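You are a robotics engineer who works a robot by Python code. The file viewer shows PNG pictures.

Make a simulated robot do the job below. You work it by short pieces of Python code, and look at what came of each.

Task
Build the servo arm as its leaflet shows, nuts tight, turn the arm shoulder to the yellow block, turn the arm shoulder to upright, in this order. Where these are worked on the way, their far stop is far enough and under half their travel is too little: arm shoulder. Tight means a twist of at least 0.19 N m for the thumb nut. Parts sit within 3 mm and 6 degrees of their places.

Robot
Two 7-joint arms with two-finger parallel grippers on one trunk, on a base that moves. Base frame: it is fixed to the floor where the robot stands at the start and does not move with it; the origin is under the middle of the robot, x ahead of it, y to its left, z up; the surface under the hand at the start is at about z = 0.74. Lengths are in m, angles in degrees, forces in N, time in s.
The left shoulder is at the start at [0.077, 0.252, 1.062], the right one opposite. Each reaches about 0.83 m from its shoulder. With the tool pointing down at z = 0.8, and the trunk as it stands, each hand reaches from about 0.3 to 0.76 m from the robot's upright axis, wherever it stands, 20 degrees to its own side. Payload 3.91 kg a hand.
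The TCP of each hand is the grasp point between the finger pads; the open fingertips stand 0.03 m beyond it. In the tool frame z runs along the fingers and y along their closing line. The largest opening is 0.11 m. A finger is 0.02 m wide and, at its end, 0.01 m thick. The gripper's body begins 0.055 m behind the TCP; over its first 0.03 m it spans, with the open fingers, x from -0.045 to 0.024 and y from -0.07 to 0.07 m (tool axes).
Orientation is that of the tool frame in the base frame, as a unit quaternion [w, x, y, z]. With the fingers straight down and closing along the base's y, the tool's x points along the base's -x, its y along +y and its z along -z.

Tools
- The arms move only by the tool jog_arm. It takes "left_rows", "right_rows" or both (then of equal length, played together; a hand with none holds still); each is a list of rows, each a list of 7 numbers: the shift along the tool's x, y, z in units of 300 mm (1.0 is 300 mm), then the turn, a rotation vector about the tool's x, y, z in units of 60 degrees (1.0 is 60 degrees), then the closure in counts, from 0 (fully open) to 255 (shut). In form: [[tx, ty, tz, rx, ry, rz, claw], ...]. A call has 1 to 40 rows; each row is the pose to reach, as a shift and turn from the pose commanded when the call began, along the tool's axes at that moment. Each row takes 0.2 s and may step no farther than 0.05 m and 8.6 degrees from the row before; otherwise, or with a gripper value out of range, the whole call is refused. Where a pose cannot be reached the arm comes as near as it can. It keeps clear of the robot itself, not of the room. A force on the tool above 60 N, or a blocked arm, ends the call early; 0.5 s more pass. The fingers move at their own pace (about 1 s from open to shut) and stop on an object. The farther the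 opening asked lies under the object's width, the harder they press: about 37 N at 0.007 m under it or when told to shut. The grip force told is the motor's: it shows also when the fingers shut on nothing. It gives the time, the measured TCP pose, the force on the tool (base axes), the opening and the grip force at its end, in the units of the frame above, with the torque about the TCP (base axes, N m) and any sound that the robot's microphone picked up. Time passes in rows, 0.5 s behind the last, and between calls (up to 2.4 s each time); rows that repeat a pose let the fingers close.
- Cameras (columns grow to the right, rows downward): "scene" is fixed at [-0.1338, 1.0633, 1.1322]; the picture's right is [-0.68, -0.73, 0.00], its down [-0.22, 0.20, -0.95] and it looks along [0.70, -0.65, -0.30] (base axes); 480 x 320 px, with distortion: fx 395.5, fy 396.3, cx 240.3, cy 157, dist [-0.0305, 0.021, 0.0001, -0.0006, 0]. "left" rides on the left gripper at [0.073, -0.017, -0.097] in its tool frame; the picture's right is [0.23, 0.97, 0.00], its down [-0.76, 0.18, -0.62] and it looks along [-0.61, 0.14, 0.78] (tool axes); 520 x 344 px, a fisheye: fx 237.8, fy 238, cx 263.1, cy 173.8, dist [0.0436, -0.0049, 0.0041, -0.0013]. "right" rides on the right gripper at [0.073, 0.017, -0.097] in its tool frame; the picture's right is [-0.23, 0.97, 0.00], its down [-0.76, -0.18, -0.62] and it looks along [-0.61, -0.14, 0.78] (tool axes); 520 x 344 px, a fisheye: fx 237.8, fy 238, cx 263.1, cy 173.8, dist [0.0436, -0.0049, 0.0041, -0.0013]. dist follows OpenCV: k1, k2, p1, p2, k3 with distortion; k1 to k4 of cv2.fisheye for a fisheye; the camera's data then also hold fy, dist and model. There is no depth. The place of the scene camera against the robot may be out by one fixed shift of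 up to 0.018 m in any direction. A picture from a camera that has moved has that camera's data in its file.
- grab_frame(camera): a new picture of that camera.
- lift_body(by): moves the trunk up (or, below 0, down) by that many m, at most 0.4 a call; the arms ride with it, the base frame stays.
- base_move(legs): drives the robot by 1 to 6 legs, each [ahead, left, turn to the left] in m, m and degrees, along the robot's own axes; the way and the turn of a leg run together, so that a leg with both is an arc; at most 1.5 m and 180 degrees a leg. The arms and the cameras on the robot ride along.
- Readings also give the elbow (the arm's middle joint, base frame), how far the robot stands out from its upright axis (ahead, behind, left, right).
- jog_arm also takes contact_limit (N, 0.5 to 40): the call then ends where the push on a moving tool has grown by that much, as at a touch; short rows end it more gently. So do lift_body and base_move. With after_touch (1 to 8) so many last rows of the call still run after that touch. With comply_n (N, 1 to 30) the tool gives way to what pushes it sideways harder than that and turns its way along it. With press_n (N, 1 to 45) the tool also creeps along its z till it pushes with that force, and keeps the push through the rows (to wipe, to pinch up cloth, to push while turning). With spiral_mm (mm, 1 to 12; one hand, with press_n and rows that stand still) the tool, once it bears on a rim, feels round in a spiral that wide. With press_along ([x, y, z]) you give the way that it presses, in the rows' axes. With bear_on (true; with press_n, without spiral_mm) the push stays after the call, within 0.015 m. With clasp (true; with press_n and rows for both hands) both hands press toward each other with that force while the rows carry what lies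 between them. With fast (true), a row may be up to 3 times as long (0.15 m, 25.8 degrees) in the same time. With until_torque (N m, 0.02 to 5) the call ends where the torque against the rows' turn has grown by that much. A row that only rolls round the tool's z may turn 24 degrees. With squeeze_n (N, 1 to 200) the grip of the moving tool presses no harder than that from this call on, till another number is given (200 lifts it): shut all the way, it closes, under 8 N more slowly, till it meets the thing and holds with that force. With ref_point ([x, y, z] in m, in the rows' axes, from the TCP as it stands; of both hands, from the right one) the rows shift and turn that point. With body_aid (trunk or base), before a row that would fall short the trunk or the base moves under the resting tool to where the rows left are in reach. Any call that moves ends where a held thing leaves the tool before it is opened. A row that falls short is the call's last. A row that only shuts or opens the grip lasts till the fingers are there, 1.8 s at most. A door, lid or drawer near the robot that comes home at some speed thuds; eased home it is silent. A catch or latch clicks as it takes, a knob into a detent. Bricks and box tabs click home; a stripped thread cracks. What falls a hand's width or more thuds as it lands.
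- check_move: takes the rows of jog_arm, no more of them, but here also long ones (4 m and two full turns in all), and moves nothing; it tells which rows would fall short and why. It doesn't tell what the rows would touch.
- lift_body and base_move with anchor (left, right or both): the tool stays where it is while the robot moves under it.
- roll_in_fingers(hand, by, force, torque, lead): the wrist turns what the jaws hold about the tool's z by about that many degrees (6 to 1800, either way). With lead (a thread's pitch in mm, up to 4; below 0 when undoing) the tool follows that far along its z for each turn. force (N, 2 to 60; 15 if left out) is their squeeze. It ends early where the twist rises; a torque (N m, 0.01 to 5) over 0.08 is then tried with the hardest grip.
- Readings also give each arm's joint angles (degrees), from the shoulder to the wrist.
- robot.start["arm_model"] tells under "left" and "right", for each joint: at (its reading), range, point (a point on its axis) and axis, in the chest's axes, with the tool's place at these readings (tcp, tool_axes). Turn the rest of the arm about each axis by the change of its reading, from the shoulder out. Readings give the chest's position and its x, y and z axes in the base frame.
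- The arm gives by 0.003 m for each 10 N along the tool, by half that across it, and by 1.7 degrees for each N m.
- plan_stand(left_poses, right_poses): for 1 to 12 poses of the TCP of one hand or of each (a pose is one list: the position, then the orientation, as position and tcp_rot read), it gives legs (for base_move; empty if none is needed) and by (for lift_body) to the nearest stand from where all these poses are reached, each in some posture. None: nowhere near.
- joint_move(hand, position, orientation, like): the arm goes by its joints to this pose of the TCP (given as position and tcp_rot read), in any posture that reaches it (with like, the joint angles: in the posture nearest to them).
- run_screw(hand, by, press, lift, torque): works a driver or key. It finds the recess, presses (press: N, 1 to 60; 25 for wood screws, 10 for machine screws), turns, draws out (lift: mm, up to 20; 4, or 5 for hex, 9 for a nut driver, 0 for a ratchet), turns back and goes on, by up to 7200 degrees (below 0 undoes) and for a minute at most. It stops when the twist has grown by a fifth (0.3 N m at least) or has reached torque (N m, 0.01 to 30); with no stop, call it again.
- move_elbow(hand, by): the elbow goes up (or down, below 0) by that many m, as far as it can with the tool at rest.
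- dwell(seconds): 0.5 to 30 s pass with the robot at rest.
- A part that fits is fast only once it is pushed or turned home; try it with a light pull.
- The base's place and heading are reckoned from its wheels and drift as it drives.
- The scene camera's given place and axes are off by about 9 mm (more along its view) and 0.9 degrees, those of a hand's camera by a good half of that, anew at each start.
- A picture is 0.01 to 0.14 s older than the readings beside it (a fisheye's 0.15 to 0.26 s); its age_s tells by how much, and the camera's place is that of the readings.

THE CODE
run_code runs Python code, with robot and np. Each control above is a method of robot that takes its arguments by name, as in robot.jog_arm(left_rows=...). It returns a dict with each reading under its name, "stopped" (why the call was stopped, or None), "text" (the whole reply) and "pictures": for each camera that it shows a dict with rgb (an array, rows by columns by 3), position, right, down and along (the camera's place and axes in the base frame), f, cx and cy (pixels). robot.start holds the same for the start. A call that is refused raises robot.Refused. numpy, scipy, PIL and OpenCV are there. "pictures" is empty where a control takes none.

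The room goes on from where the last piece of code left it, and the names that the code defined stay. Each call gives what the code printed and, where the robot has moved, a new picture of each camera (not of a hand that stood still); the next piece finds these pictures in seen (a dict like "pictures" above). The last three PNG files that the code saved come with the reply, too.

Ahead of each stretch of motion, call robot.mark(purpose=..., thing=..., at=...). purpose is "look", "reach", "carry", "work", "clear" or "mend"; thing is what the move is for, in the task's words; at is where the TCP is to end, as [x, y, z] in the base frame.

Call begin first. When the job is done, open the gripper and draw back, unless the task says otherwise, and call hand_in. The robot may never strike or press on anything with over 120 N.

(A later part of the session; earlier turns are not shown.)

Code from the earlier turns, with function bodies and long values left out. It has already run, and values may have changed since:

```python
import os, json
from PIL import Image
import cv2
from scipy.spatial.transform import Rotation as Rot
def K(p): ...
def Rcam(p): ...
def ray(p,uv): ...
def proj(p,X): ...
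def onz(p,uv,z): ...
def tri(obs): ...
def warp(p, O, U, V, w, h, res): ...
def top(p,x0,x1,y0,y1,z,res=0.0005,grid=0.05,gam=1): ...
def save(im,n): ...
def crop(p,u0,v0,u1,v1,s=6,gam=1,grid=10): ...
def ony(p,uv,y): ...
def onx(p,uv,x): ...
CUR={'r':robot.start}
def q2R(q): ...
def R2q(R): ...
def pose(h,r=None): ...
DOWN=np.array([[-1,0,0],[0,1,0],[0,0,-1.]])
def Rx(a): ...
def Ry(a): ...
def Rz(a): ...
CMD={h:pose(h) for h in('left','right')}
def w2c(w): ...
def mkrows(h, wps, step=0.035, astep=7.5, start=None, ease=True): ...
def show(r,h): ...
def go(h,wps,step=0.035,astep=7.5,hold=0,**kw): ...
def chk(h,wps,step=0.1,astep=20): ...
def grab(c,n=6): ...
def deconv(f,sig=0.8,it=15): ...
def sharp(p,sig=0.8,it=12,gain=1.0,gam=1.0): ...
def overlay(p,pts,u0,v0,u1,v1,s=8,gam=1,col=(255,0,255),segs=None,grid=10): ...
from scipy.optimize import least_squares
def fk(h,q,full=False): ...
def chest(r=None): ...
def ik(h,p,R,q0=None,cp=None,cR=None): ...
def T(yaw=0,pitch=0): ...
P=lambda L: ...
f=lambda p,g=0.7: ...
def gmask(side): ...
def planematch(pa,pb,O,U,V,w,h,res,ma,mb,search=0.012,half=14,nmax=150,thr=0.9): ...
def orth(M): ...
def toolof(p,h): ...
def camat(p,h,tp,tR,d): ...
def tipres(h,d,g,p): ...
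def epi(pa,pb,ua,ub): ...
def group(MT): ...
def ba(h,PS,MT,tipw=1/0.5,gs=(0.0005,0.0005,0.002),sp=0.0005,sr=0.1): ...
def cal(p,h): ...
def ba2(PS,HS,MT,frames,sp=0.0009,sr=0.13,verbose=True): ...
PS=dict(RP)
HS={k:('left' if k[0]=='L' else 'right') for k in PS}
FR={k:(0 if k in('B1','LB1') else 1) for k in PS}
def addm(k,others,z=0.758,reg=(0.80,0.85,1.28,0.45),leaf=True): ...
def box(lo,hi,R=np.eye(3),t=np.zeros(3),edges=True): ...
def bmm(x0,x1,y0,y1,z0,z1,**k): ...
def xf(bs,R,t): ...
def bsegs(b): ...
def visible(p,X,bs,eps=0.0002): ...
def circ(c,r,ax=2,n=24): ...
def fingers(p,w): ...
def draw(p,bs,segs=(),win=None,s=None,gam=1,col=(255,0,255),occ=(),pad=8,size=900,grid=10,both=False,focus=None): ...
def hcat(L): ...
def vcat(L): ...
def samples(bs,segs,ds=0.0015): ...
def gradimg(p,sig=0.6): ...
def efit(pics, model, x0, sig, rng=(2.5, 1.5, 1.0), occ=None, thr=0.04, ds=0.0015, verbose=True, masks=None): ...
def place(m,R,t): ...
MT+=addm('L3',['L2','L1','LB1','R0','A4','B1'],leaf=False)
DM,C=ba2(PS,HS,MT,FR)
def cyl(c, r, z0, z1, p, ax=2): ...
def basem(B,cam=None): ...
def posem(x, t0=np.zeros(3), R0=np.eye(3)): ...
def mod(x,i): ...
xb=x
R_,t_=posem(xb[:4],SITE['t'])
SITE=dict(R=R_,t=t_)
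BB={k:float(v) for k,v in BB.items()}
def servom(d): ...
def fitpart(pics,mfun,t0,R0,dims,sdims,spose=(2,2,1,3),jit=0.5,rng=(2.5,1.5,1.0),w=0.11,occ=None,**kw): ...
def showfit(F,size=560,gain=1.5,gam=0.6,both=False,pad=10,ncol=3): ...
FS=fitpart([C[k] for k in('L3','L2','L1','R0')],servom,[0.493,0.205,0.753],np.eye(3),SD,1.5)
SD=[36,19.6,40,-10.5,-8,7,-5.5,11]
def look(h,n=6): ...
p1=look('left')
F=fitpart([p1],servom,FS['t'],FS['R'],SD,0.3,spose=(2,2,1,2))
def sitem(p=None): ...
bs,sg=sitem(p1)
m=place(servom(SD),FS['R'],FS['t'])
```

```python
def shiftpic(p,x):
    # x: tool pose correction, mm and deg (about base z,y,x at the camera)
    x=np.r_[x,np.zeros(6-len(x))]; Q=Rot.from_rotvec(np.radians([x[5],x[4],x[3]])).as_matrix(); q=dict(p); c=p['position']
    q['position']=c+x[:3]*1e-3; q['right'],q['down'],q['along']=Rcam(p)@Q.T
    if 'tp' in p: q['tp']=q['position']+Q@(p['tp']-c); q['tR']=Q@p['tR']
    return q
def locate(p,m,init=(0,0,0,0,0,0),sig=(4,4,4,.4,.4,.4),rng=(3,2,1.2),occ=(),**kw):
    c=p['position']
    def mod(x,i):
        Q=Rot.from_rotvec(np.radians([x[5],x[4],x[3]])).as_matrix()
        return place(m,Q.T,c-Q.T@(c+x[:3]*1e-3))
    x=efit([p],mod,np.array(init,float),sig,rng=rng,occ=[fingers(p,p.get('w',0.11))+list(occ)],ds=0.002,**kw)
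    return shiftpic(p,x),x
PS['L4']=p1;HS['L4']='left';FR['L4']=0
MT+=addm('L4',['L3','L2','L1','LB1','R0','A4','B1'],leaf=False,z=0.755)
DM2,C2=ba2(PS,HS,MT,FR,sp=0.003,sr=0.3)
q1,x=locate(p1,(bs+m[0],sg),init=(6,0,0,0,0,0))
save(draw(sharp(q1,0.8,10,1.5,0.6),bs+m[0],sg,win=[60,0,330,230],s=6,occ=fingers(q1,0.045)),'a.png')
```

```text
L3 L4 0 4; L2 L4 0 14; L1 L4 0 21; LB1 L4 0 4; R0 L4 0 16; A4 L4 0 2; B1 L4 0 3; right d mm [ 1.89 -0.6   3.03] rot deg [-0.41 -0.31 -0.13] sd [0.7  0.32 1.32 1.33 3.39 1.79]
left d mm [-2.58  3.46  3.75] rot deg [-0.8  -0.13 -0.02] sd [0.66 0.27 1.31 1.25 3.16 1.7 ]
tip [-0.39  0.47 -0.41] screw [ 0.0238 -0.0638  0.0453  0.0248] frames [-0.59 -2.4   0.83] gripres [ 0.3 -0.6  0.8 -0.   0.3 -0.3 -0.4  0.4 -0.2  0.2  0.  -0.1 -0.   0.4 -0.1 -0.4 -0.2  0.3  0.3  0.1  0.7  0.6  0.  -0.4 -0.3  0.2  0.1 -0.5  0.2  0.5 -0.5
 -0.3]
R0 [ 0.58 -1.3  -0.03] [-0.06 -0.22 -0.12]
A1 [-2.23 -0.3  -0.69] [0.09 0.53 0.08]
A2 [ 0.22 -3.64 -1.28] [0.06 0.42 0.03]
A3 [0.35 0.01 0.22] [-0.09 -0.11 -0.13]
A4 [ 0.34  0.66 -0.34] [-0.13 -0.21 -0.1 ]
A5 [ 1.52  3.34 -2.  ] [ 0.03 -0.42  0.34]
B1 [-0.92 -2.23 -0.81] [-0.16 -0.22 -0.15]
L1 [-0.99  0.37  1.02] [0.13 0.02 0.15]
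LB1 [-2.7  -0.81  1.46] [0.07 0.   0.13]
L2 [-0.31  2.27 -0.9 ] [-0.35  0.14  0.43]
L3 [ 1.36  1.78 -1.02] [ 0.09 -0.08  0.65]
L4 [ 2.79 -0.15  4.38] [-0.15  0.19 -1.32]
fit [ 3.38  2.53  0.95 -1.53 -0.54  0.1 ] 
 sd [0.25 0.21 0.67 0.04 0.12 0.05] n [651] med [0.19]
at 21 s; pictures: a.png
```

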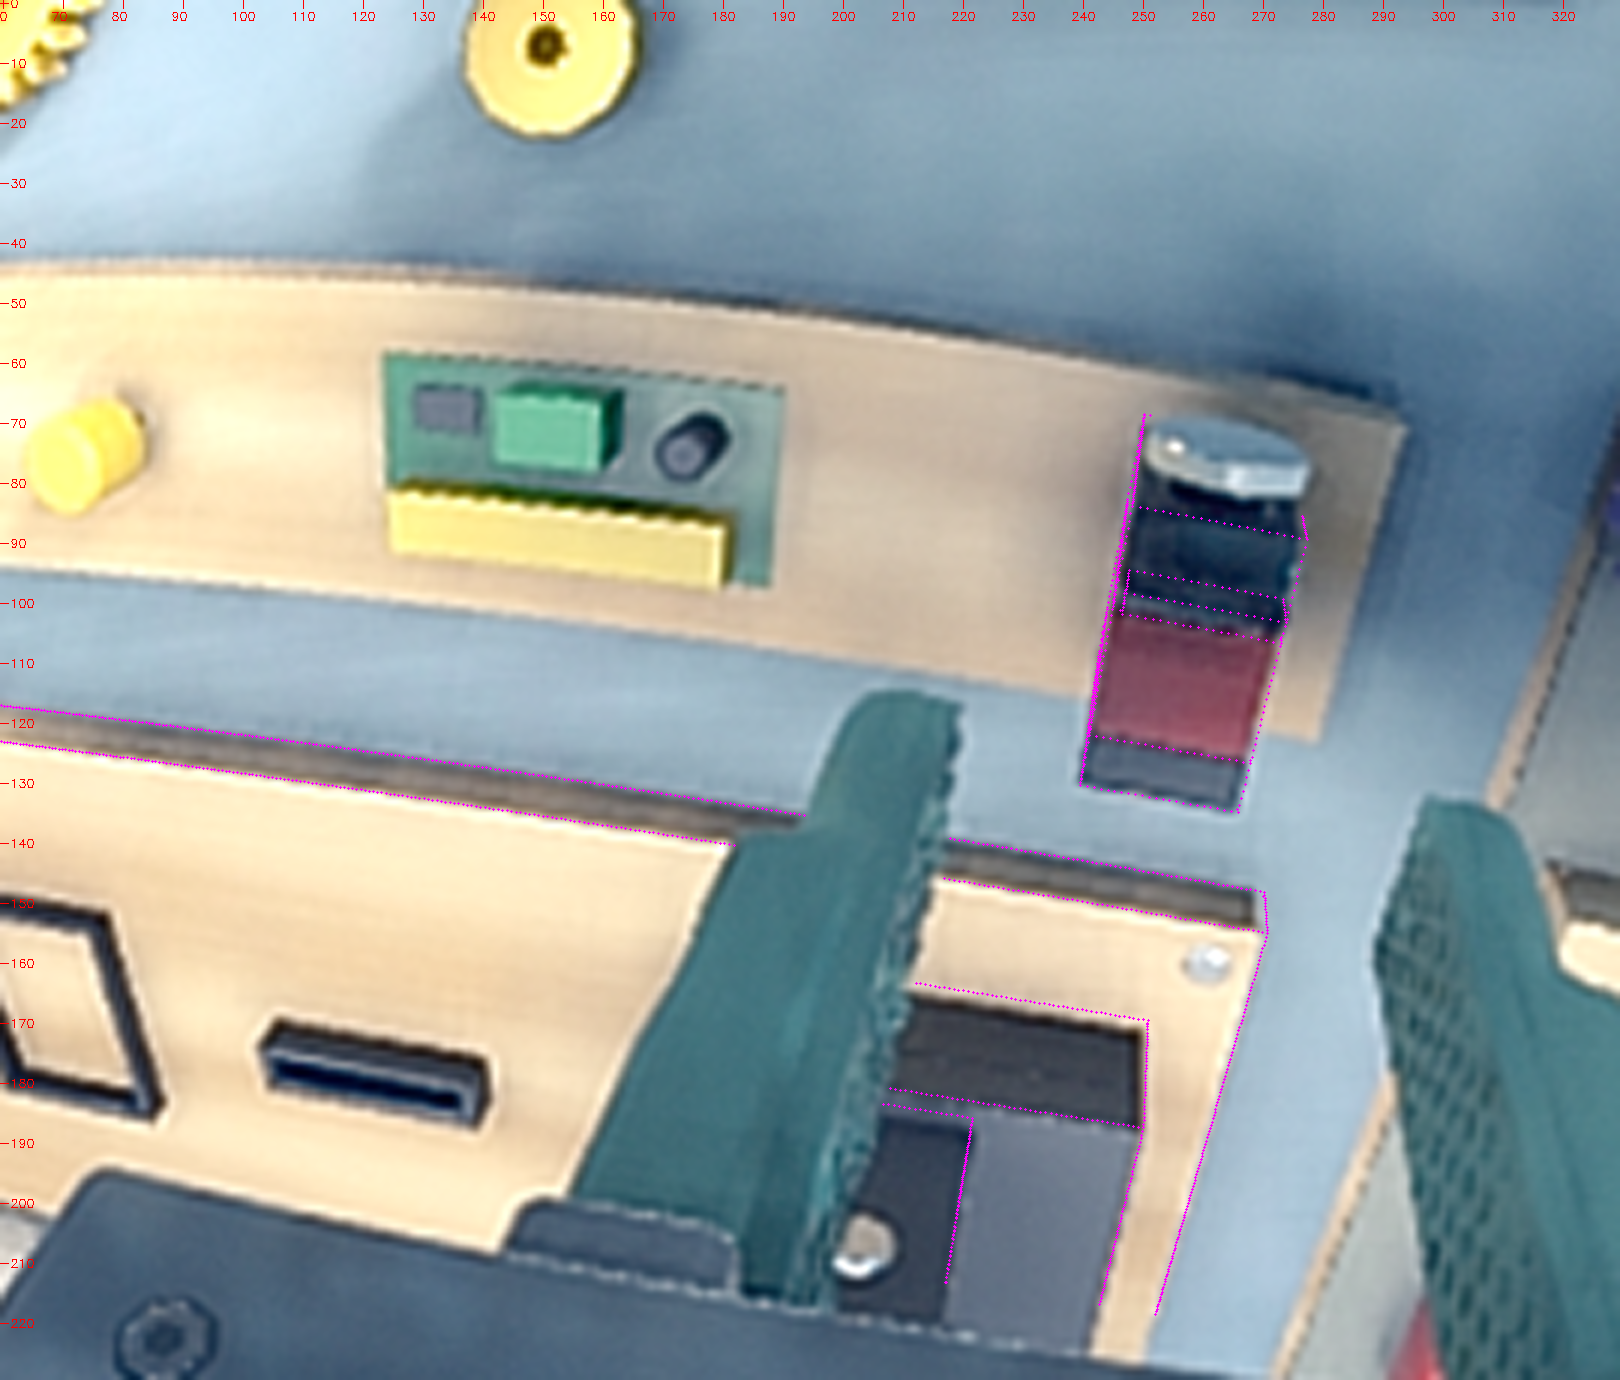

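```python
def aim(h,q,pd,Rd):
    pc,Rc=CMD[h]; dR=Rd@q['tR'].T
    return pc+(np.array(pd)-q['tp']), dR@Rc
print(q1['tp'],Rot.from_matrix(q1['tR']@DOWN.T).as_euler('ZYX',degrees=True))
pd=FS['t']+[0,0,0.040+0.016]
pc,Rc=aim('left',q1,pd,T(-0.3)); print(pc,Rot.from_matrix(Rc@DOWN.T).as_euler('ZYX',degrees=True))
r=go('left',[(pc+[0,0,0.02],Rc,w2c(0.036)),(pc,Rc,w2c(0.03))],step=0.015)
p2=look('left')
bs,sg=sitem(p2)
F=fitpart([p2],servom,FS['t']-[0.004,0.001,0],FS['R'],SD,0.2,spose=(2,2,1.5,2),rng=(4,2,1))
print('servo in tool',p2['tR'].T@(F['t']-p2['tp']),Rot.from_matrix(p2['tR'].T@F['R']@DOWN).as_euler('ZYX',degrees=True))
save(showfit(F,size=800,both=True,pad=30),'a.png')
```

```text
[0.49700048 0.2054422  0.85110637] [-1.16861423 -0.93727527  0.23135016]
[0.48722715 0.20559017 0.80805586] [ 0.86497774  0.94179162 -0.21221608]
t 21.8 stopped: None | p [0.4868 0.2051 0.8067] z [-0.016 -0.    -1.   ] y [-0.014  1.     0.   ] F [-0.2, 0.2, 0.3] M [0.04, -0.02, -0.04] w 0.0297 gf 0.0 q [116.5, 35.7, -96.0, 127.2, 81.5, -85.3, 92.9]
   > left joints allow a turn about the tool's z of: [260.0, -80.0]
fit [  1.06  -0.54  -4.13  -0.37  35.95  19.42  39.93 -10.31  -8.07   7.08  -5.53  10.68] 
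 sd [0.33 0.08 0.61 0.18 0.18 0.12 0.19 0.17 0.19 0.19 0.2  0.13] n [185] med [0.33]
t [0.4893 0.204  0.749 ] ypr [-0.18  0.    0.  ]
servo in tool [-0.00329412 -0.0000764   0.05929684] [ 0.88739106 -1.05503109  0.00715474]
at 22 s; pictures: scene, left, a.png
```

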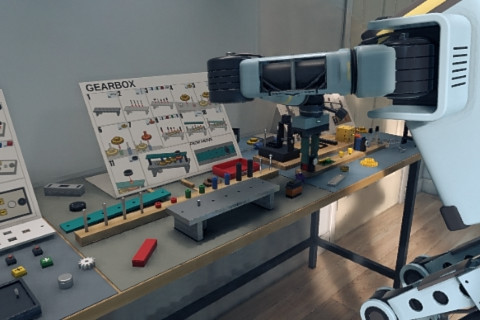

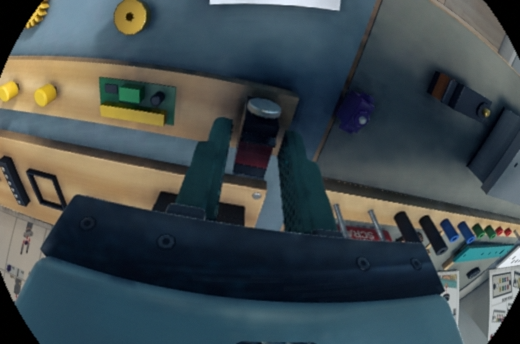

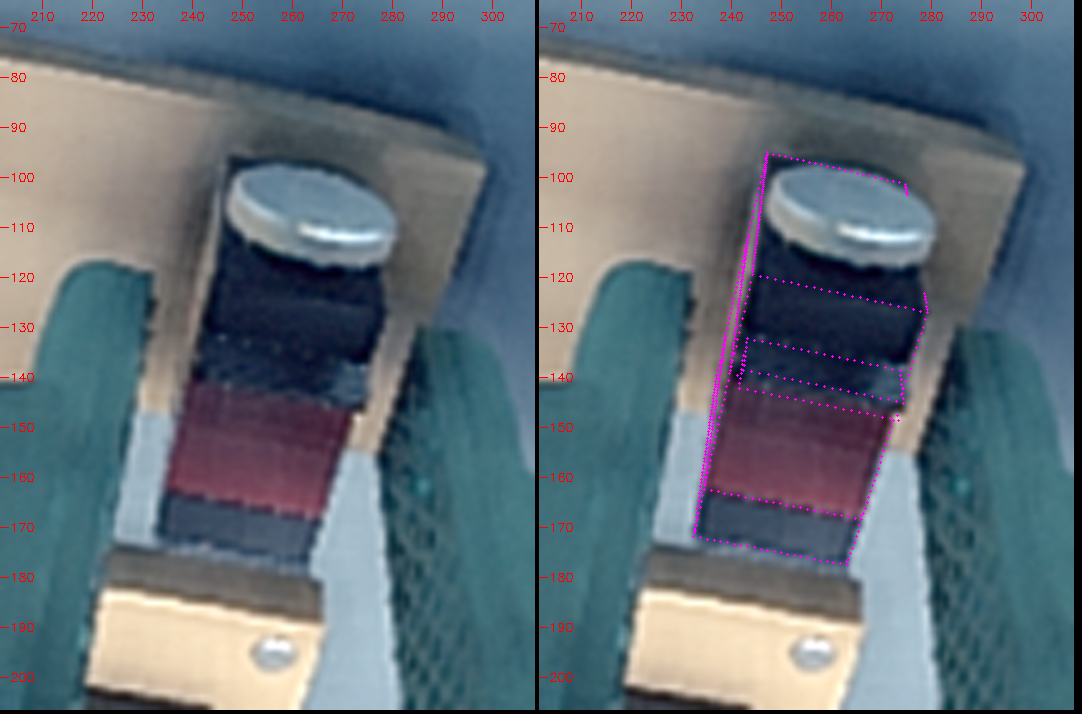

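```python
pc=CMD['left'][0]+[0.0015,0,-0.0025]
r=go('left',[(pc,None,None),(pc,None,255)])
p3=look('left')
robot.mark(purpose='carry',thing='red shoulder servo',at=[0.655,0.175,0.836])
r=go('left',[(pc+[0,0,0.012],None,None,0.006),(pc+[0.005,0,0.06],None,None)],step=0.03)
p4=look('left')
def inhand(p):
    q=dict(p); q['position']=p['tR'].T@(p['position']-p['tp']); q['right'],q['down'],q['along']=Rcam(p)@p['tR']
    # frame: tool frame turned so that z is up, x ahead (DOWN), origin at TCP
    q['position']=DOWN@q['position']; q['right'],q['down'],q['along']=Rcam(q)@DOWN.T; q['tp']=np.zeros(3); q['tR']=DOWN.copy(); return q
def servoh(d,cam):
    bs,sg=servom(d[:8]); hx0,hx1,hr,hz=d[8:]
    bs[-1]=bmm(hx0,hx1,-hr*.7,hr*.7,hz-hr*.9,hz+hr*.9,edges=False)
    return bs,sg+circ(np.array([hx0,0,hz])*1e-3,hr*1e-3,0)+circ(np.array([hx1,0,hz])*1e-3,hr*1e-3,0)[2:10]
FH=fitpart([inhand(p4)],servoh,[0.002,0,-0.0565],np.eye(3),SD+[-25.5,-22.5,10,30],[.2]*8+[1,1,.5,1],spose=(2,1,2,1,1,0.5),rng=(3,2,1))
save(showfit(FH,size=800,both=True,pad=20),'a.png')
```

```text
t 22.4 stopped: None | p [0.4886 0.2056 0.8065] z [-0.016 -0.002 -1.   ] y [-0.014  1.    -0.002] F [0.1, -0.4, -0.6] M [0.02, -0.02, -0.01] w 0.0194 gf 37.5 q [116.3, 35.8, -96.1, 126.9, 81.2, -85.2, 92.6]
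   > left joints allow a turn about the tool's z of: [260.0, -80.0]
t 23.6 stopped: None | p [0.4952 0.2052 0.8667] z [-0.016 -0.004 -1.   ] y [-0.014  1.    -0.004] F [0.4, 0.3, -1.2] M [0.01, -0.04, 0.0] w 0.0193 gf 36.8 q [122.7, 36.2, -91.1, 127.4, 90.7, -89.1, 92.1]
   > left joints allow a turn about the tool's z of: [260.0, -80.0]
fit [  1.56   0.32   1.47   1.72  -2.53   0.68  35.97  19.76  39.94 -10.6   -7.98   6.97  -5.5   11.03 -24.74 -23.07  10.18  30.18] 
 sd [0.38 0.15 0.87 0.4  0.34 0.19 0.19 0.15 0.2  0.18 0.17 0.19 0.2  0.18 0.36 0.4  0.18 0.84] n [125] med [0.24]
t [ 0.0036  0.0003 -0.055 ] ypr [ 1.71 -2.54  0.64]
at 24 s; pictures: scene, left, a.png
```

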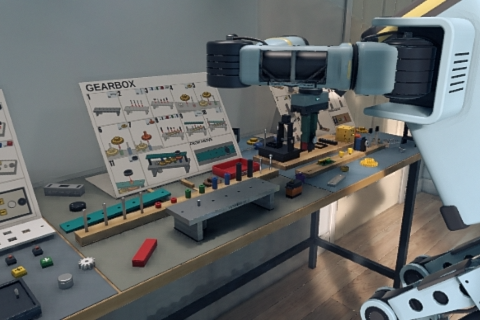

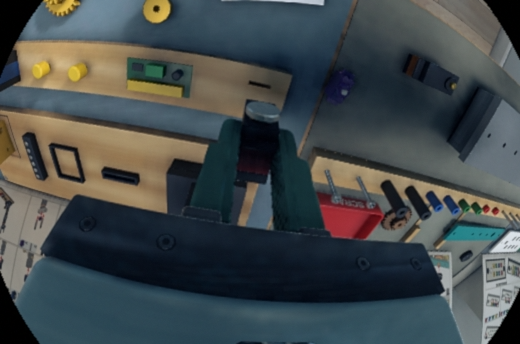

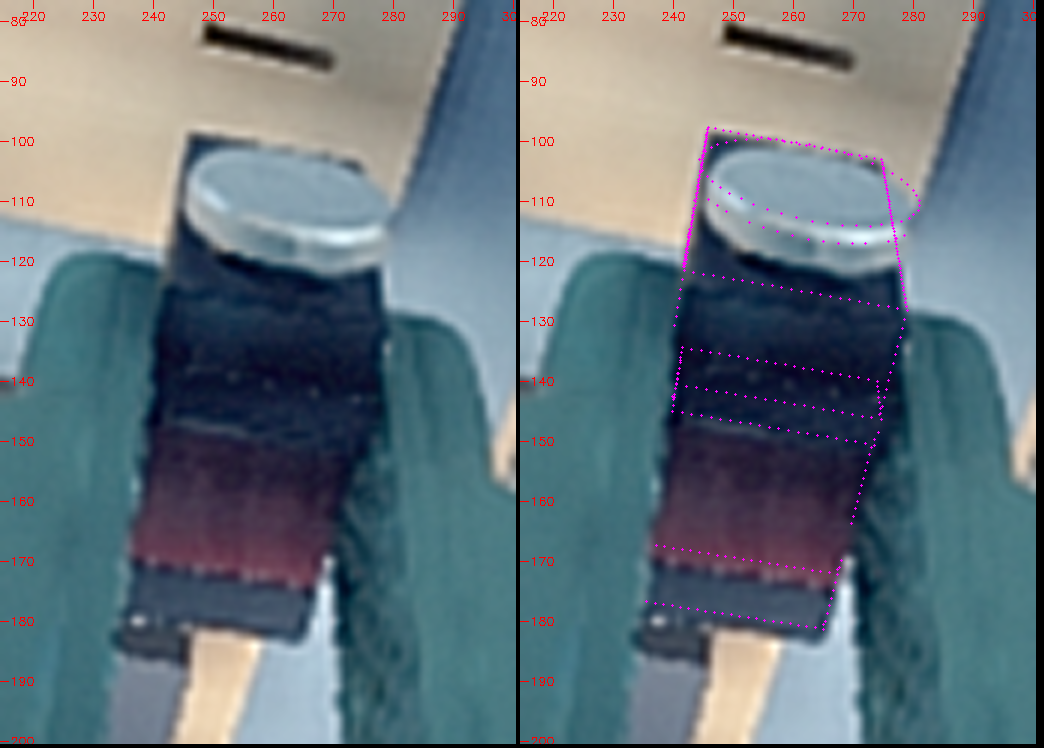

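```python
ih=inhand(p4)
def pnp(p,X,uv,t0,R0=np.eye(3),sig=(3,3,3,1,1,1),s=0.3):
    X=np.array(X,float)*1e-3; uv=np.array(uv,float); sig=np.array(sig,float)
    def f(z):
        R,t=posem(z*sig,np.array(t0,float),R0); return np.r_[((proj(p,X@R.T+t)-uv)/s).ravel(),z]
    r=least_squares(f,np.zeros(6)); R,t=posem(r.x*sig,np.array(t0,float),R0)
    print('pnp t',np.round(t,4),'ypr',np.round(Rot.from_matrix(R).as_euler('ZYX',degrees=True),2),'res px',np.round(r.fun[:-6]*s,1)); return R,t
R,t=pnp(ih,[[-18,-9.7,0],[18,9.7,40],[18,-9.7,40],[11,-9.7,40],[11,9.7,40]],[[246,98.8],[264.8,183.5],[235,179],[237,170],[267.3,174.5]],[0.002,0,-0.054],sig=(3,.3,3,.3,1,.3))
FH=fitpart([ih],servoh,t,R,SD+[-24,-20.5,10,30],[.1]*8+[1,1,.5,.5],spose=(1,.3,1,.3,1,0.3),rng=(1.5,1))
save(showfit(FH,size=800,both=True,pad=20),'a.png')
bs,sg=sitem(p3); m=place(servom(SD),FS['R'],FS['t'])
q3,x=locate(p3,(bs+m[0],sg),init=(3,1.5,3,-1,0,0),sig=(3,3,3,.6,.5,.5))
print(q3['tp'],Rot.from_matrix(q3['tR']@DOWN.T).as_euler('ZYX',degrees=True),'servo in hand',DOWN@q3['tR'].T@(FS['t']-q3['tp']))
save(draw(sharp(q3,0.8,10,1.5,0.6),bs+m[0],sg,win=[30,60,330,230],s=5,occ=fingers(q3,0.0194)),'b.png')
```

```text
pnp t [ 0.0045  0.0005 -0.0561] ypr [ 0.63  0.68 -1.09] res px [ 0.6  0.3  0.4 -0.2 -0.7 -0.3 -1.  -0.1  0.4  0.3]
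fit [ -1.09  -0.37   0.57   0.24   1.28   0.27  36.04  19.66  40.01 -10.46  -8.     7.02  -5.5   10.94 -23.82 -20.02  10.    30.05] 
 sd [0.25 0.1  0.42 0.25 0.3  0.19 0.1  0.09 0.1  0.09 0.1  0.1  0.1  0.09 0.35 0.6  0.23 0.46] n [121] med [0.22]
t [ 0.0035  0.0001 -0.0556] ypr [ 0.87  1.95 -0.81]
fit [  8.46   3.38 -10.53  -0.68  -0.78  -0.69] 
 sd [0.4  0.4  0.62 0.12 0.1  0.14] n [360] med [0.16]
[0.4985197  0.20592313 0.79580754] [ 0.12758081  0.14607208 -0.68195067] servo in hand [-0.00618418  0.00013104 -0.04266268]
at 24 s; pictures: a.png, b.png
```

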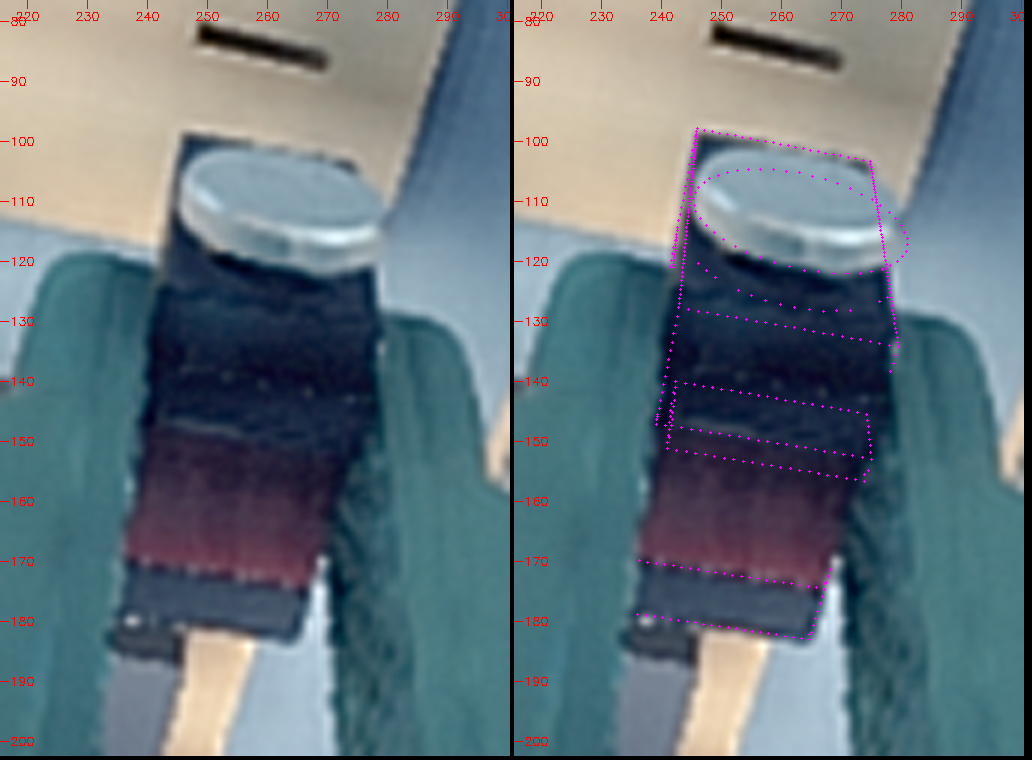

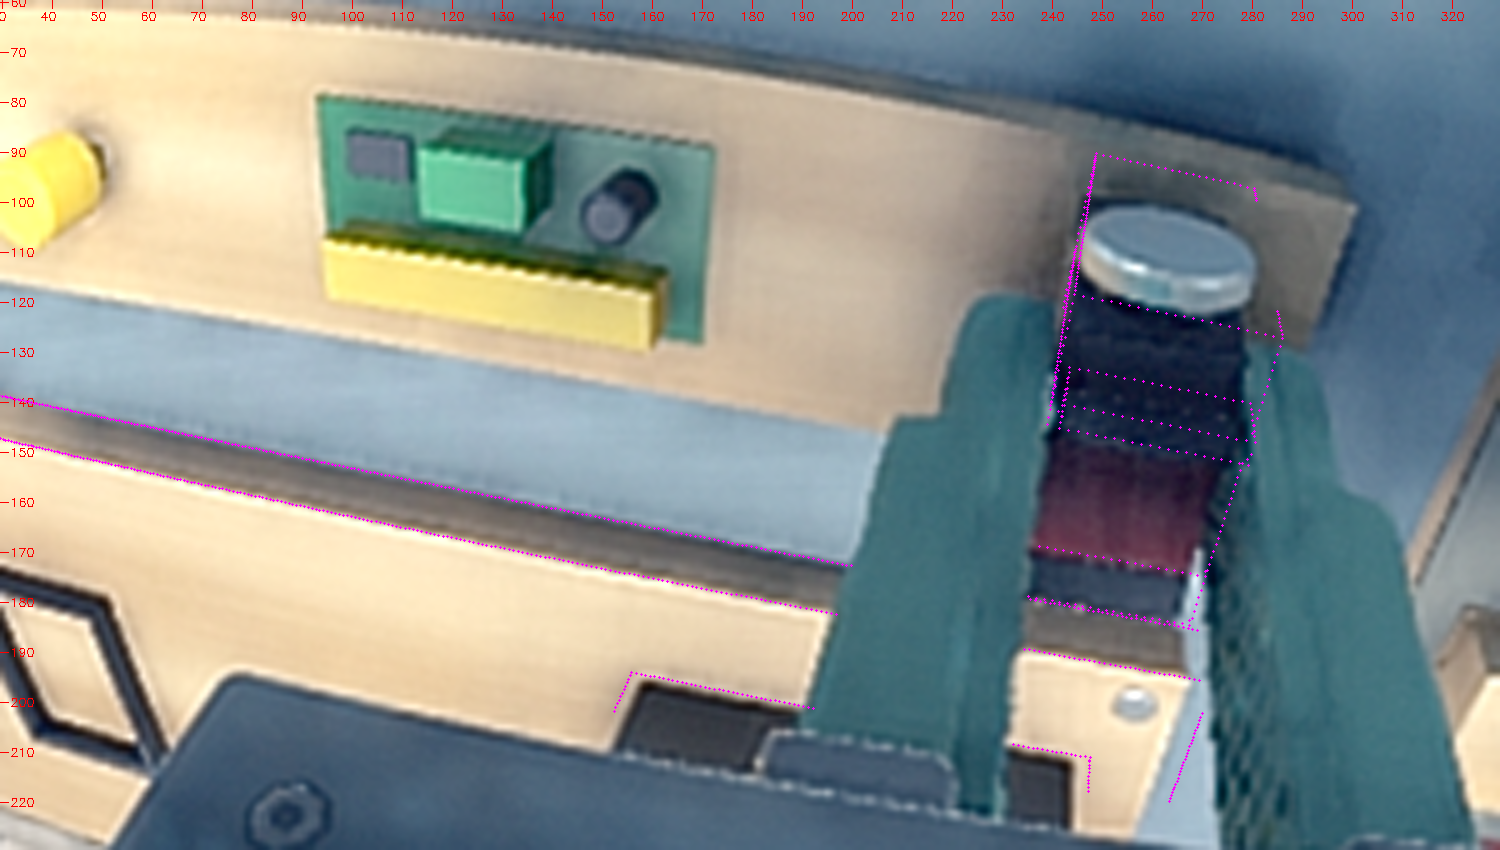

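```python
class Obj:
    def __init__(s,fn,**par):
        s.fn=fn; s.v={k:float(v[0] if isinstance(v,tuple) else v) for k,v in par.items()}; s.sd={k:float(v[1] if isinstance(v,tuple) else 1.5) for k,v in par.items()}; s.v0=dict(s.v); s.parent=None
    def pose(s):
        v=s.v; R=Rz(v.get('yaw',0))@Ry(v.get('pitch',0))@Rx(v.get('roll',0)); t=np.array([v.get('x',0),v.get('y',0),v.get('z',0)])*1e-3
        if s.parent is not None:
            Rp,tp=s.parent.pose(); return Rp@R,Rp@t+tp
        return R,t
    def build(s,cam):
        R,t=s.pose(); return place(s.fn(type('o',(),s.v),R.T@(cam-t)),R,t)
    def set(s,**k):
        for a,b in k.items():
            if isinstance(b,tuple): s.sd[a]=float(b[1]); b=b[0]
            s.v[a]=s.v0[a]=float(b); s.sd.setdefault(a,1.5)
        return s
    def __repr__(s): return ' '.join(f'{k}={v:.2f}' for k,v in s.v.items())
def up4(p):
    if 'up' not in p: p['up']=cv2.resize(cv2.GaussianBlur(p.get('f32',p['rgb']).astype(np.float32),(0,0),0.5),None,fx=4,fy=4,interpolation=cv2.INTER_CUBIC)
    return p['up']
from scipy.spatial import cKDTree
def esearch(p,S,occ,R_,thr=0.05,sep=1.8,mask=None):
    uv=proj(p,S.reshape(-1,3)).reshape(-1,2,2); Lp=np.linalg.norm(uv[:,0]-uv[:,1],axis=1); L=np.linalg.norm(S[:,1]-S[:,0],axis=1)
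    m=np.maximum(1,np.minimum(Lp/1.5,120)).astype(int); idx=np.repeat(np.arange(len(S)),m); tt=np.concatenate([(np.arange(k)+.5)/k for k in m])[:,None]
    X=S[idx,0]*(1-tt)+S[idx,1]*tt; D=(S[idx,1]-S[idx,0])/np.maximum(L[idx,None],1e-9)
    v=visible(p,X,occ); uv=proj(p,X); H,W=p['rgb'].shape[:2]; v&=(uv[:,0]>3)&(uv[:,0]<W-4)&(uv[:,1]>3)&(uv[:,1]<H-4)
    v&=(X-p['position'])@p['along']>0
    if p['model']=='fisheye': v&=np.hypot(uv[:,0]-263,uv[:,1]-174)<266
    if mask is not None: v&=mask[np.clip(uv[:,1],0,H-1).astype(int),np.clip(uv[:,0],0,W-1).astype(int)]>0
    idx,tt,X,D,uv=idx[v],tt[v],X[v],D[v],uv[v]
    if len(idx)<2: return idx[:0],tt[:0],uv[:0],uv[:0],np.zeros(0)
    tv=proj(p,X+D*1e-4)-uv; tv/=np.linalg.norm(tv,axis=1)[:,None]+1e-12; nv=np.c_[-tv[:,1],tv[:,0]]
    v=np.ones(len(idx),bool); pr_=cKDTree(uv).query_pairs(sep+0.5,output_type='ndarray'); room=np.full(len(idx),9.)
    if len(pr_):
        for a,b in(pr_.T,pr_.T[::-1]):
            dn=abs(np.sum((uv[a]-uv[b])*nv[a],1)); v[a[(dn>0.5)&(dn<sep)&(idx[a]!=idx[b])]]=False
    o=np.arange(-R_-.5,R_+.51,0.125); pr=0; U=up4(p)
    for k in(-0.7,0,0.7):
        Q=((uv[:,None]+o[None,:,None]*nv[:,None]+k*tv[:,None]+.5)*4-.5).astype(np.float32)
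        pr=pr+cv2.remap(U,Q[...,0],Q[...,1],cv2.INTER_LINEAR,borderMode=cv2.BORDER_REPLICATE)/3
    g=np.linalg.norm(pr[:,8:]-pr[:,:-8],axis=-1); oo=o[4:-4]; k=(g*np.exp(-0.35*(oo/R_)**2)).argmax(1); ar=np.arange(len(k))
    for _ in range(8):
        kp=np.minimum(k+1,len(oo)-1);km=np.maximum(k-1,0); k=np.where(g[ar,kp]>g[ar,k],kp,np.where(g[ar,km]>g[ar,k],km,k))
    gm=g[ar,k]/(np.linalg.norm(pr.mean(1),axis=-1)+20); v&=(k>0)&(k<len(oo)-1)&(gm>thr)
    cnt=np.bincount(idx[v],minlength=len(S))[idx[v]]
    return idx[v],tt[v],uv[v]+oo[k[v]][:,None]*nv[v],nv[v],np.sqrt(np.minimum(gm[v]/0.15,1)/(1+cnt/12))
class View:
    def __init__(s,p,objs,x=None,sig=(2.5,2.5,2.5,.6,.3,.3),held=()):
        s.p=p; s.objs=list(objs); s.x=np.zeros(6) if x is None else np.array(x,float); s.x0=s.x.copy(); s.sig=np.array(sig,float); s.held=list(held); s.mask=None; up4(p)
    @property
    def q(s): return shiftpic(s.p,s.x)
    def occ(s):
        q=s.q; o=fingers(q,q.get('w',0.11)) if 'tp' in q else []
        o=[dict(b,lo=b['lo']-0.001,hi=b['hi']+0.001) if s.held or q.get('w',0.11)>0.03 else b for b in o]
        for h in s.held: o+=[dict(b,edges=False,lo=b['lo']-0.001,hi=b['hi']+0.001) for b in xf(h.build(np.zeros(3))[0],q['tR']@DOWN,q['tp'])]
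        return o
    def model(s):
        ms=[o.build(s.q['position']) for o in s.objs]; return [b for m in ms for b in m[0]],[g for m in ms for g in m[1]]
def segarr(m):
    S=samples(*m); return np.array(S).reshape(-1,2,3)
def jfit(views,free=(),rng=(2.5,1.5,1.0,1.0),freecam=True,verbose=True,thr=0.05):
    keys=[(o,k) for o in free for k in o.v if o.sd[k]>0]; nd=len(keys); N=nd+6*len(views)
    sig=np.r_[[o.sd[k] for o,k in keys],np.concatenate([v.sig*(1 if freecam else 1e-4) for v in views])]
    for R_ in rng:
        Js=[];es=[];ws=[];own=[]
        for i,v in enumerate(views):
            q=v.q; cam=q['position']; ms=[o.build(cam) for o in v.objs]; Ss=[segarr(m) for m in ms]; off=np.cumsum([0]+[len(s) for s in Ss]); S=np.concatenate(Ss)
            idx,tt,uv,nv,w=esearch(q,S,[b for m in ms for b in m[0]]+v.occ(),R_,thr,mask=v.mask)
            if not len(idx): continue
            X=S[idx,0]*(1-tt)+S[idx,1]*tt; u0=proj(q,X); e=np.sum((u0-uv)*nv,1)
            G=np.stack([np.sum((proj(q,X+d*1e-5)-u0)*nv,1)/1e-5 for d in np.eye(3)],1); J=np.zeros((len(e),N))
            J[:,nd+6*i:nd+6*i+3]=-G*1e-3; cr=np.cross(X-cam,G); J[:,nd+6*i+3:nd+6*i+6]=-np.radians(cr[:,::-1])
            for j,(o,k) in enumerate(keys):
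                for a,ob in enumerate(v.objs):
                    t=ob; dep=False
                    while t is not None:
                        dep|=(t is o and (ob is o or k in('x','y','z','yaw','pitch','roll'))); t=t.parent
                    if not dep: continue
                    sel=(idx>=off[a])&(idx<off[a+1])
                    if not sel.any(): continue
                    o.v[k]+=0.01; dS=(segarr(ob.build(cam))-Ss[a])/0.01; o.v[k]-=0.01; ii=idx[sel]-off[a]
                    J[sel,j]+=np.sum((dS[ii,0]*(1-tt[sel])+dS[ii,1]*tt[sel])*G[sel],1)
            Js.append(J);es.append(e);ws.append(w);own.append(np.full(len(e),i))
        J=np.vstack(Js)*sig;e=np.concatenate(es);w=np.concatenate(ws);own=np.concatenate(own)
        z0=np.r_[[o.v[k]-o.v0[k] for o,k in keys],np.concatenate([v.x-v.x0 for v in views])]/sig; dz=np.zeros(N)
        for it in range(10):
            r=e+J@dz; sc=max(0.25,R_*0.5*0.7**it); W=(w/0.35)**2/(1+(r/sc)**2/2)
            H=J.T@(J*W[:,None])+np.eye(N); dz=-np.linalg.solve(H,J.T@(W*e)+z0)
        d=dz*sig
        for j,(o,k) in enumerate(keys): o.v[k]+=d[j]
        for i,v in enumerate(views): v.x=v.x+d[nd+6*i:nd+6*i+6]
    sd=np.sqrt(np.diag(np.linalg.inv(H)))*sig; r=e+J@dz
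    if verbose:
        for o in free: print('  ',' '.join(f'{k}={o.v[k]:.2f}({sd[j]:.1f})' for j,(oo,k) in enumerate(keys) if oo is o))
        for i,v in enumerate(views): print('view',i,np.round(v.x,2),'sd',np.round(sd[nd+6*i:nd+6*i+6],2),'n',(own==i).sum(),'med',np.round(np.median(abs(r[own==i])),2) if (own==i).any() else None)
def nice(p,gam=0.6):
    q=dict(p); u=deconv(p.get('f32',p['rgb']),0.7,6); q['rgb']=(255*np.clip(u/255,0,1)**gam).astype(np.uint8); return q
def vshow(v,focus=None,win=None,size=800,both=False,pad=10,gam=0.6,s=None):
    q=v.q; bs,sg=v.model()
    if focus is not None and not isinstance(focus,np.ndarray): focus=np.concatenate([segarr(o.build(q['position'])).reshape(-1,3) for o in focus])
    return draw(nice(q,gam),bs,sg,focus=focus,win=win,size=size,both=both,pad=pad,occ=v.occ(),s=s)
def frame(x0,x1,y0,y1,w,z0,z1): return [bmm(x0-w,x1+w,y0-w,y0,z0,z1),bmm(x0-w,x1+w,y1,y1+w,z0,z1),bmm(x1,x1+w,y0,y1,z0,z1),bmm(x0-w,x0,y0,y1,z0,z1)]
def mm(*a): return np.array(a,float)*1e-3
def f_board(g,cam):
    sg=[s for x in(g.bx0+8,g.bx1-8) for y in(g.by0+8,g.by1-8) for s in circ(mm(x,y,0.5),0.0035,2,8)]
    return [bmm(g.bx0,g.bx1,g.by0,g.by1,-g.th,0)],[]
BOARD=Obj(f_board,x=(602.2,3),y=(175.2,3),z=(754.5,3),yaw=(-0.3,1),bx0=-49.6,bx1=84.2,by0=(-358,4),by1=55.2,th=(12,1))
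def f_base(g,cam):
    bs=[bmm(g.px0,g.px1,-g.phy,g.phy,0,g.ph),bmm(-g.kx1,-g.kx0,-g.khy,g.khy,g.ph,g.ktop),bmm(g.kx0,g.kx1,-g.khy,g.khy,g.ph,g.ktop)]+frame(g.qx-g.qhx,g.qx+g.qhx,-g.qhy,g.qhy,g.qw,g.ph,g.ph+g.qh)
    sg=[]
    for y in(-g.sy,g.sy): sg+=cyl(mm(g.sx,y,0),g.sr*1e-3,(g.ph+2)*1e-3,0.075,cam)
    return bs,sg
BASE=Obj(f_base,px0=-27.5,px1=76,phy=39.3,ph=27.5,kx0=21.3,kx1=24.2,khy=12.9,ktop=71.5,qx=52.5,qhx=(18.5,.3),qhy=(10.3,.2),qw=(2.2,.5),qh=7.5,sx=56.5,sy=28.7,sr=(2,.3)); BASE.parent=BOARD
def f_fork(g,cam):
    return [bmm(-g.thx,g.thx,-g.thy,g.thy,g.cz1,g.ttop),bmm(-g.chx,g.chx,-g.chy,g.chy,g.cz0,g.cz1),bmm(-g.chx,-g.chx+g.legt,-g.chy,g.chy,g.lz,g.cz0),bmm(g.chx-g.legt,g.chx,-g.chy,g.chy,g.lz,g.cz0)],[]
FORK=Obj(f_fork,thx=11.7,thy=7.6,ttop=135,chx=19.3,chy=11.5,cz0=109.5,cz1=113,legt=3.2,lz=(45,3)); FORK.parent=BOARD
RACK=Obj(lambda g,c:([bmm(g.x0,g.x1,g.y0,g.y1,-g.th,0)],[]),z=(-1,1.5),x0=(-136,2),x1=(-84,2),y0=(-378,4),y1=(56,2),th=(11,1.5)); RACK.parent=BOARD
def f_servo(g,cam):
    bs=[bmm(-g.L/2,g.r0,-g.W/2,g.W/2,0,g.H),bmm(g.r0,g.r1,-g.W/2,g.W/2,0,g.H),bmm(g.r1,g.L/2,-g.W/2,g.W/2,0,g.H),bmm(g.e0,g.e0+2.5,-g.W/2+.5,g.W/2-.5,g.H,g.H+g.eh),bmm(g.hx0+.3,g.hx1,-8,8,g.hz-7,g.hz+7,edges=False),bmm(g.hx0+.3,g.hx1,-4,4,g.hz-9.5,g.hz+9.5,edges=False),bmm(g.hx1,-g.L/2,-6,6,g.hz-6,g.hz+6,edges=False)]
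    return bs,circ(mm(g.hx0,0,g.hz),g.hr*1e-3,0)
SP=dict(L=(36,1),W=(19.6,.3),H=(40.2,1),e0=(-10.5,1),eh=(7,.5),r0=(-5.5,1),r1=(11,1),hx0=(-25,1.5),hx1=(-22,0),hr=(10,.7),hz=(30,1))
RED=Obj(f_servo,x=492.2,y=205.5,z=753.2,yaw=(0,1),**SP)
SOCK=Obj(lambda g,c:(frame(-g.hx,g.hx,-g.hy,g.hy,g.w,0,g.h),[]),x=(15,3),y=(-90,3),hx=(4,1),hy=(20,2),w=(2,.5),h=(7,1.5)); SOCK.parent=BOARD
SINKS=Obj(lambda g,c:(frame(-g.hx,g.hx,-g.hy,g.hy,g.w,0,g.h),[]),x=(15,3),y=(-173,3),hx=(23,2),hy=(18,2),w=(2,.5),h=(5,1.5)); SINKS.parent=BOARD
TERM=Obj(lambda g,c:([bmm(-g.hx,g.hx,-g.hy,g.hy,0,g.h)],[]),x=(15,3),y=(-230,3),hx=(35,2),hy=(7.5,1),h=(9,1.5)); TERM.parent=BOARD
YEL=Obj(lambda g,c:([bmm(-g.h,g.h,-g.h,g.h,0,g.H)],[]),x=(-10,4),y=(-318,4),yaw=(0,5),h=(25,2),H=(50,3)); YEL.parent=BOARD
STAT=[BOARD,BASE,FORK,RACK,SOCK,SINKS,TERM,YEL]
V={k:View(C[k],STAT+[RED]) for k in('A4','L3','L2','LB1','L1','R0','A5','B1')}
V['L4']=View(p1,STAT+[RED],x=[3,1,3,-1.4,-0.2,0]); V['L5']=View(p2,STAT+[RED],x=[3,1,3,-1,-0.2,0]); V['L6']=View(p4,STAT,x=[3,1,3,-1,-0.2,0]); V['L7']=View(p3,STAT+[RED],x=[3,1,3,-1,-0.2,0])
save(vshow(V['A4'],win=[110,0,500,150],s=4),'a.png'); save(vshow(V['L6'],win=[10,20,330,230],s=5),'b.png')
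```

```text
at 24 s; pictures: a.png, b.png
```

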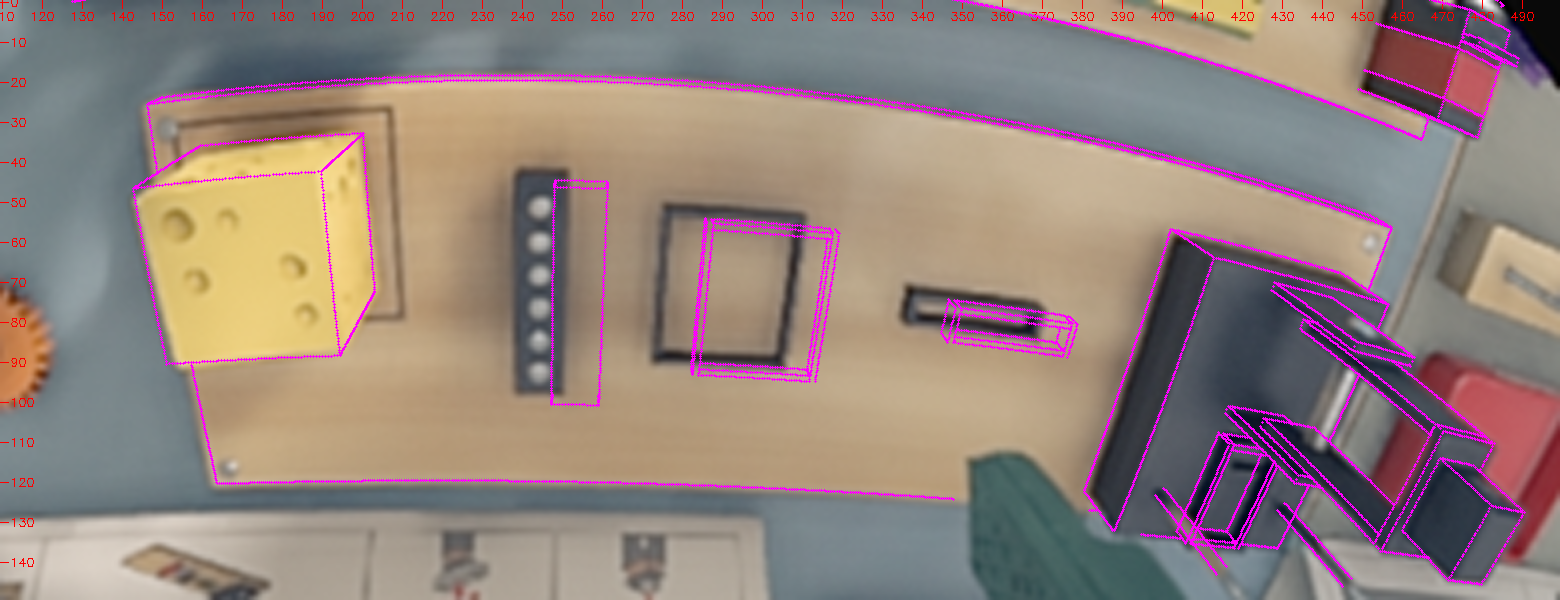

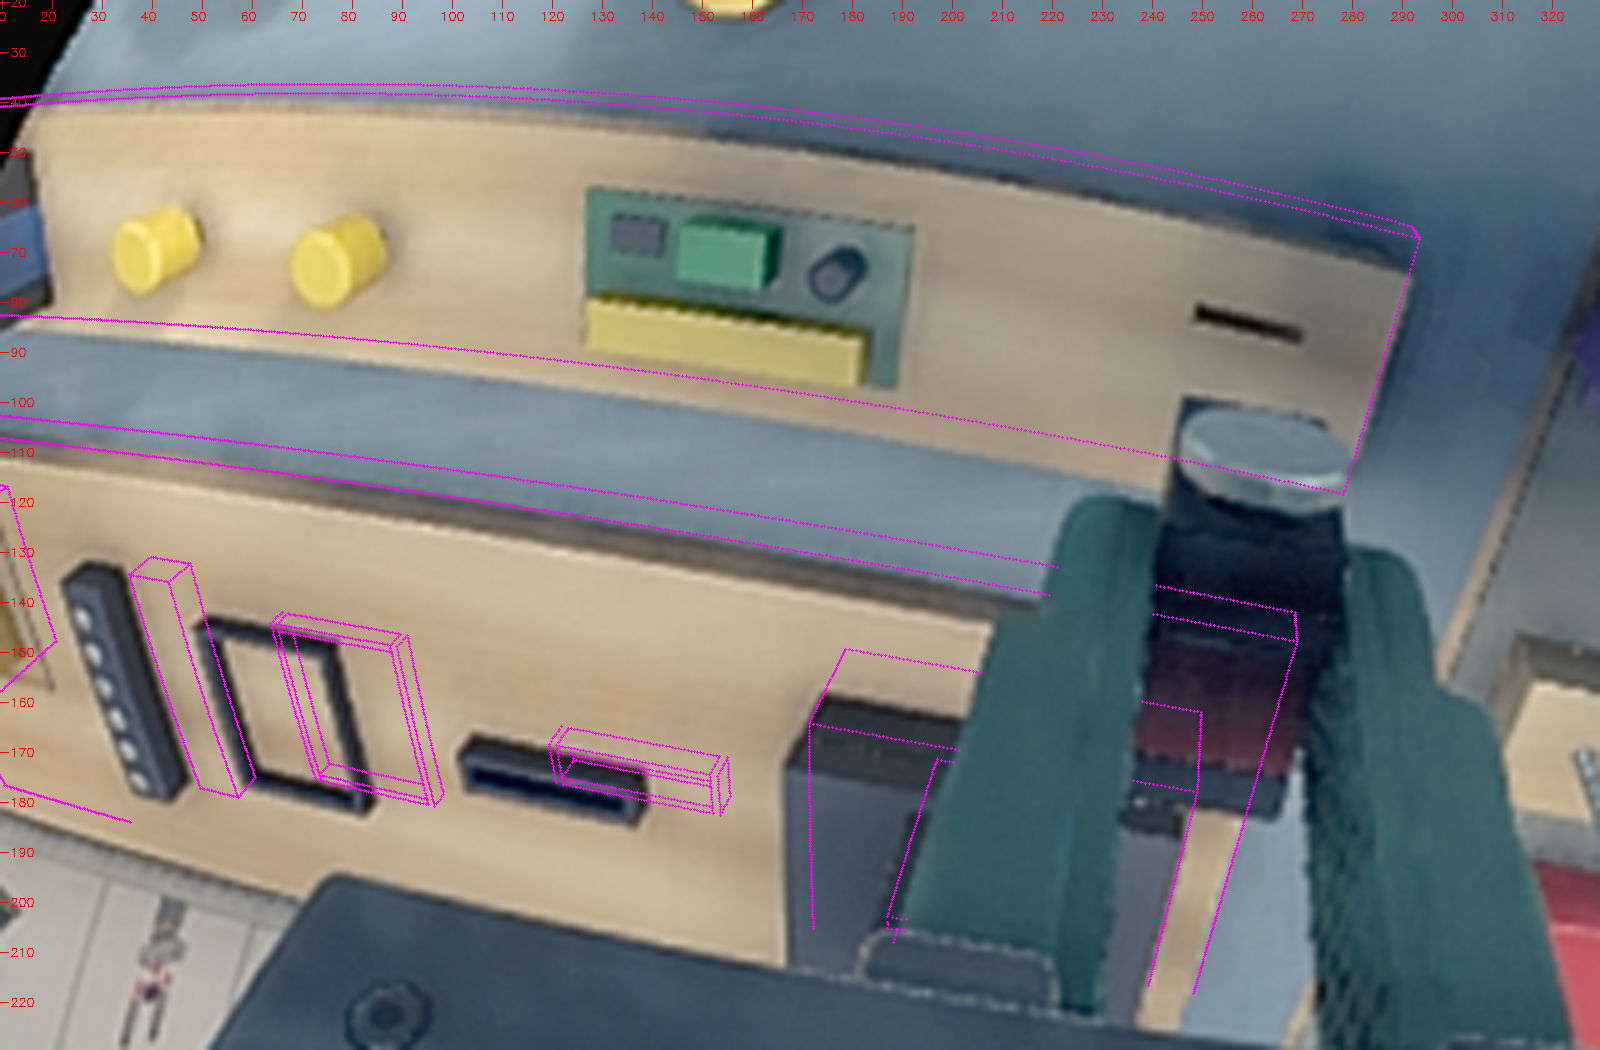

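```python
g=[robot.grab_frame(camera='left') for _ in range(3)]
for a in g: print(a['text'],a['pictures']['left']['age_s'],a['pictures']['left']['position'])
print(p4['pg'],p4['age_s'])
p5=look('left')
def shift(a,b,win):
    A=cv2.cvtColor(a.get('f32',a['rgb']).astype(np.float32),cv2.COLOR_RGB2GRAY)[win[1]:win[3],win[0]:win[2]];B=cv2.cvtColor(b.get('f32',b['rgb']).astype(np.float32),cv2.COLOR_RGB2GRAY)[win[1]:win[3],win[0]:win[2]]
    return cv2.phaseCorrelate(A,B,cv2.createHanningWindow(A.shape[::-1],cv2.CV_32F))
print(shift(p4,p5,[20,30,210,190]),shift(seen['left'],p5,[20,30,210,190]))
fs=sorted(f for f in os.listdir('pics') if f.endswith('left.png'))[-20:]
for f_ in fs:
    im={'rgb':np.array(Image.open('pics/'+f_).convert('RGB'))}; j=json.load(open('pics/'+f_[:-3]+'json')); print(f_,np.round(shift(im,p5,[20,30,210,190])[0],2),j['age_s'],j['position'])
```

```text
taken 0.23 [0.4231 0.1877 0.9648]
taken 0.23 [0.4231 0.1877 0.9648]
taken 0.23 [0.4231 0.1877 0.9648]
[0.4231 0.1877 0.9648] 0.23
((0.01470945733615281, -0.003387178166562421), 0.9784324526786804) ((0.008033431807817237, -0.02953868786704561), 0.9489759129161636)
156_left.png [-45.39 -49.47] 0.202 [0.4174, 0.1865, 0.9037]
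157_left.png [ 33.32 -27.39] 0.202 [0.4174, 0.1865, 0.9037]
158_left.png [ 32.32 -28.03] 0.202 [0.4174, 0.1865, 0.9037]
159_left.png [ 32.36 -27.99] 0.202 [0.4174, 0.1865, 0.9037]
161_left.png [0.02 0.02] 0.23 [0.4231, 0.1877, 0.9648]
162_left.png [ 0.02 -0.03] 0.23 [0.4231, 0.1877, 0.9648]
163_left.png [-0.01 -0.01] 0.23 [0.4231, 0.1877, 0.9648]
164_left.png [0.   0.02] 0.23 [0.4231, 0.1877, 0.9648]
165_left.png [0.01 0.  ] 0.23 [0.4231, 0.1877, 0.9648]
166_left.png [ 0.03 -0.01] 0.23 [0.4231, 0.1877, 0.9648]
167_left.png [ 0.01 -0.03] 0.23 [0.4231, 0.1877, 0.9648]
168_left.png [-0.02 -0.01] 0.23 [0.4231, 0.1877, 0.9648]
169_left.png [0.   0.03] 0.23 [0.4231, 0.1877, 0.9648]
170_left.png [0.01 0.02] 0.23 [0.4231, 0.1877, 0.9648]
171_left.png [-0.03 -0.02] 0.23 [0.4231, 0.1877, 0.9648]
172_left.png [-0.   -0.01] 0.23 [0.4231, 0.1877, 0.9648]
173_left.png [0.01 0.03] 0.23 [0.4231, 0.1877, 0.9648]
174_left.png [-0.   -0.02] 0.23 [0.4231, 0.1877, 0.9648]
175_left.png [ 0.   -0.01] 0.23 [0.4231, 0.1877, 0.9648]
176_left.png [0.01 0.  ] 0.23 [0.4231, 0.1877, 0.9648]
at 24 s; pictures: none, as the robot has not moved
```

```python
r=robot.dwell(seconds=0.5); CUR['r']=r; show(r,'left')
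p6=look('left'); print(p6['pg'],p6['age_s'],shift(p5,p6,[20,30,210,190]),shift(p5,p6,[235,90,290,130]))
```

```text
t 24.1 stopped: None | p [0.4952 0.2051 0.8662] z [-0.016 -0.002 -1.   ] y [-0.014  1.    -0.002] F [0.0, 0.2, -0.2] M [0.0, 0.01, 0.0] w 0.0193 gf 37.0 q [122.6, 36.2, -91.1, 127.4, 90.6, -89.1, 92.1]
[0.4231 0.1876 0.9643] 0.205 ((2.867116188055718, -3.077006505684267), 0.8923949311953038) ((-0.1261889775598739, -0.0251363235549924), 0.8473020323117574)
at 24 s; pictures: scene
```

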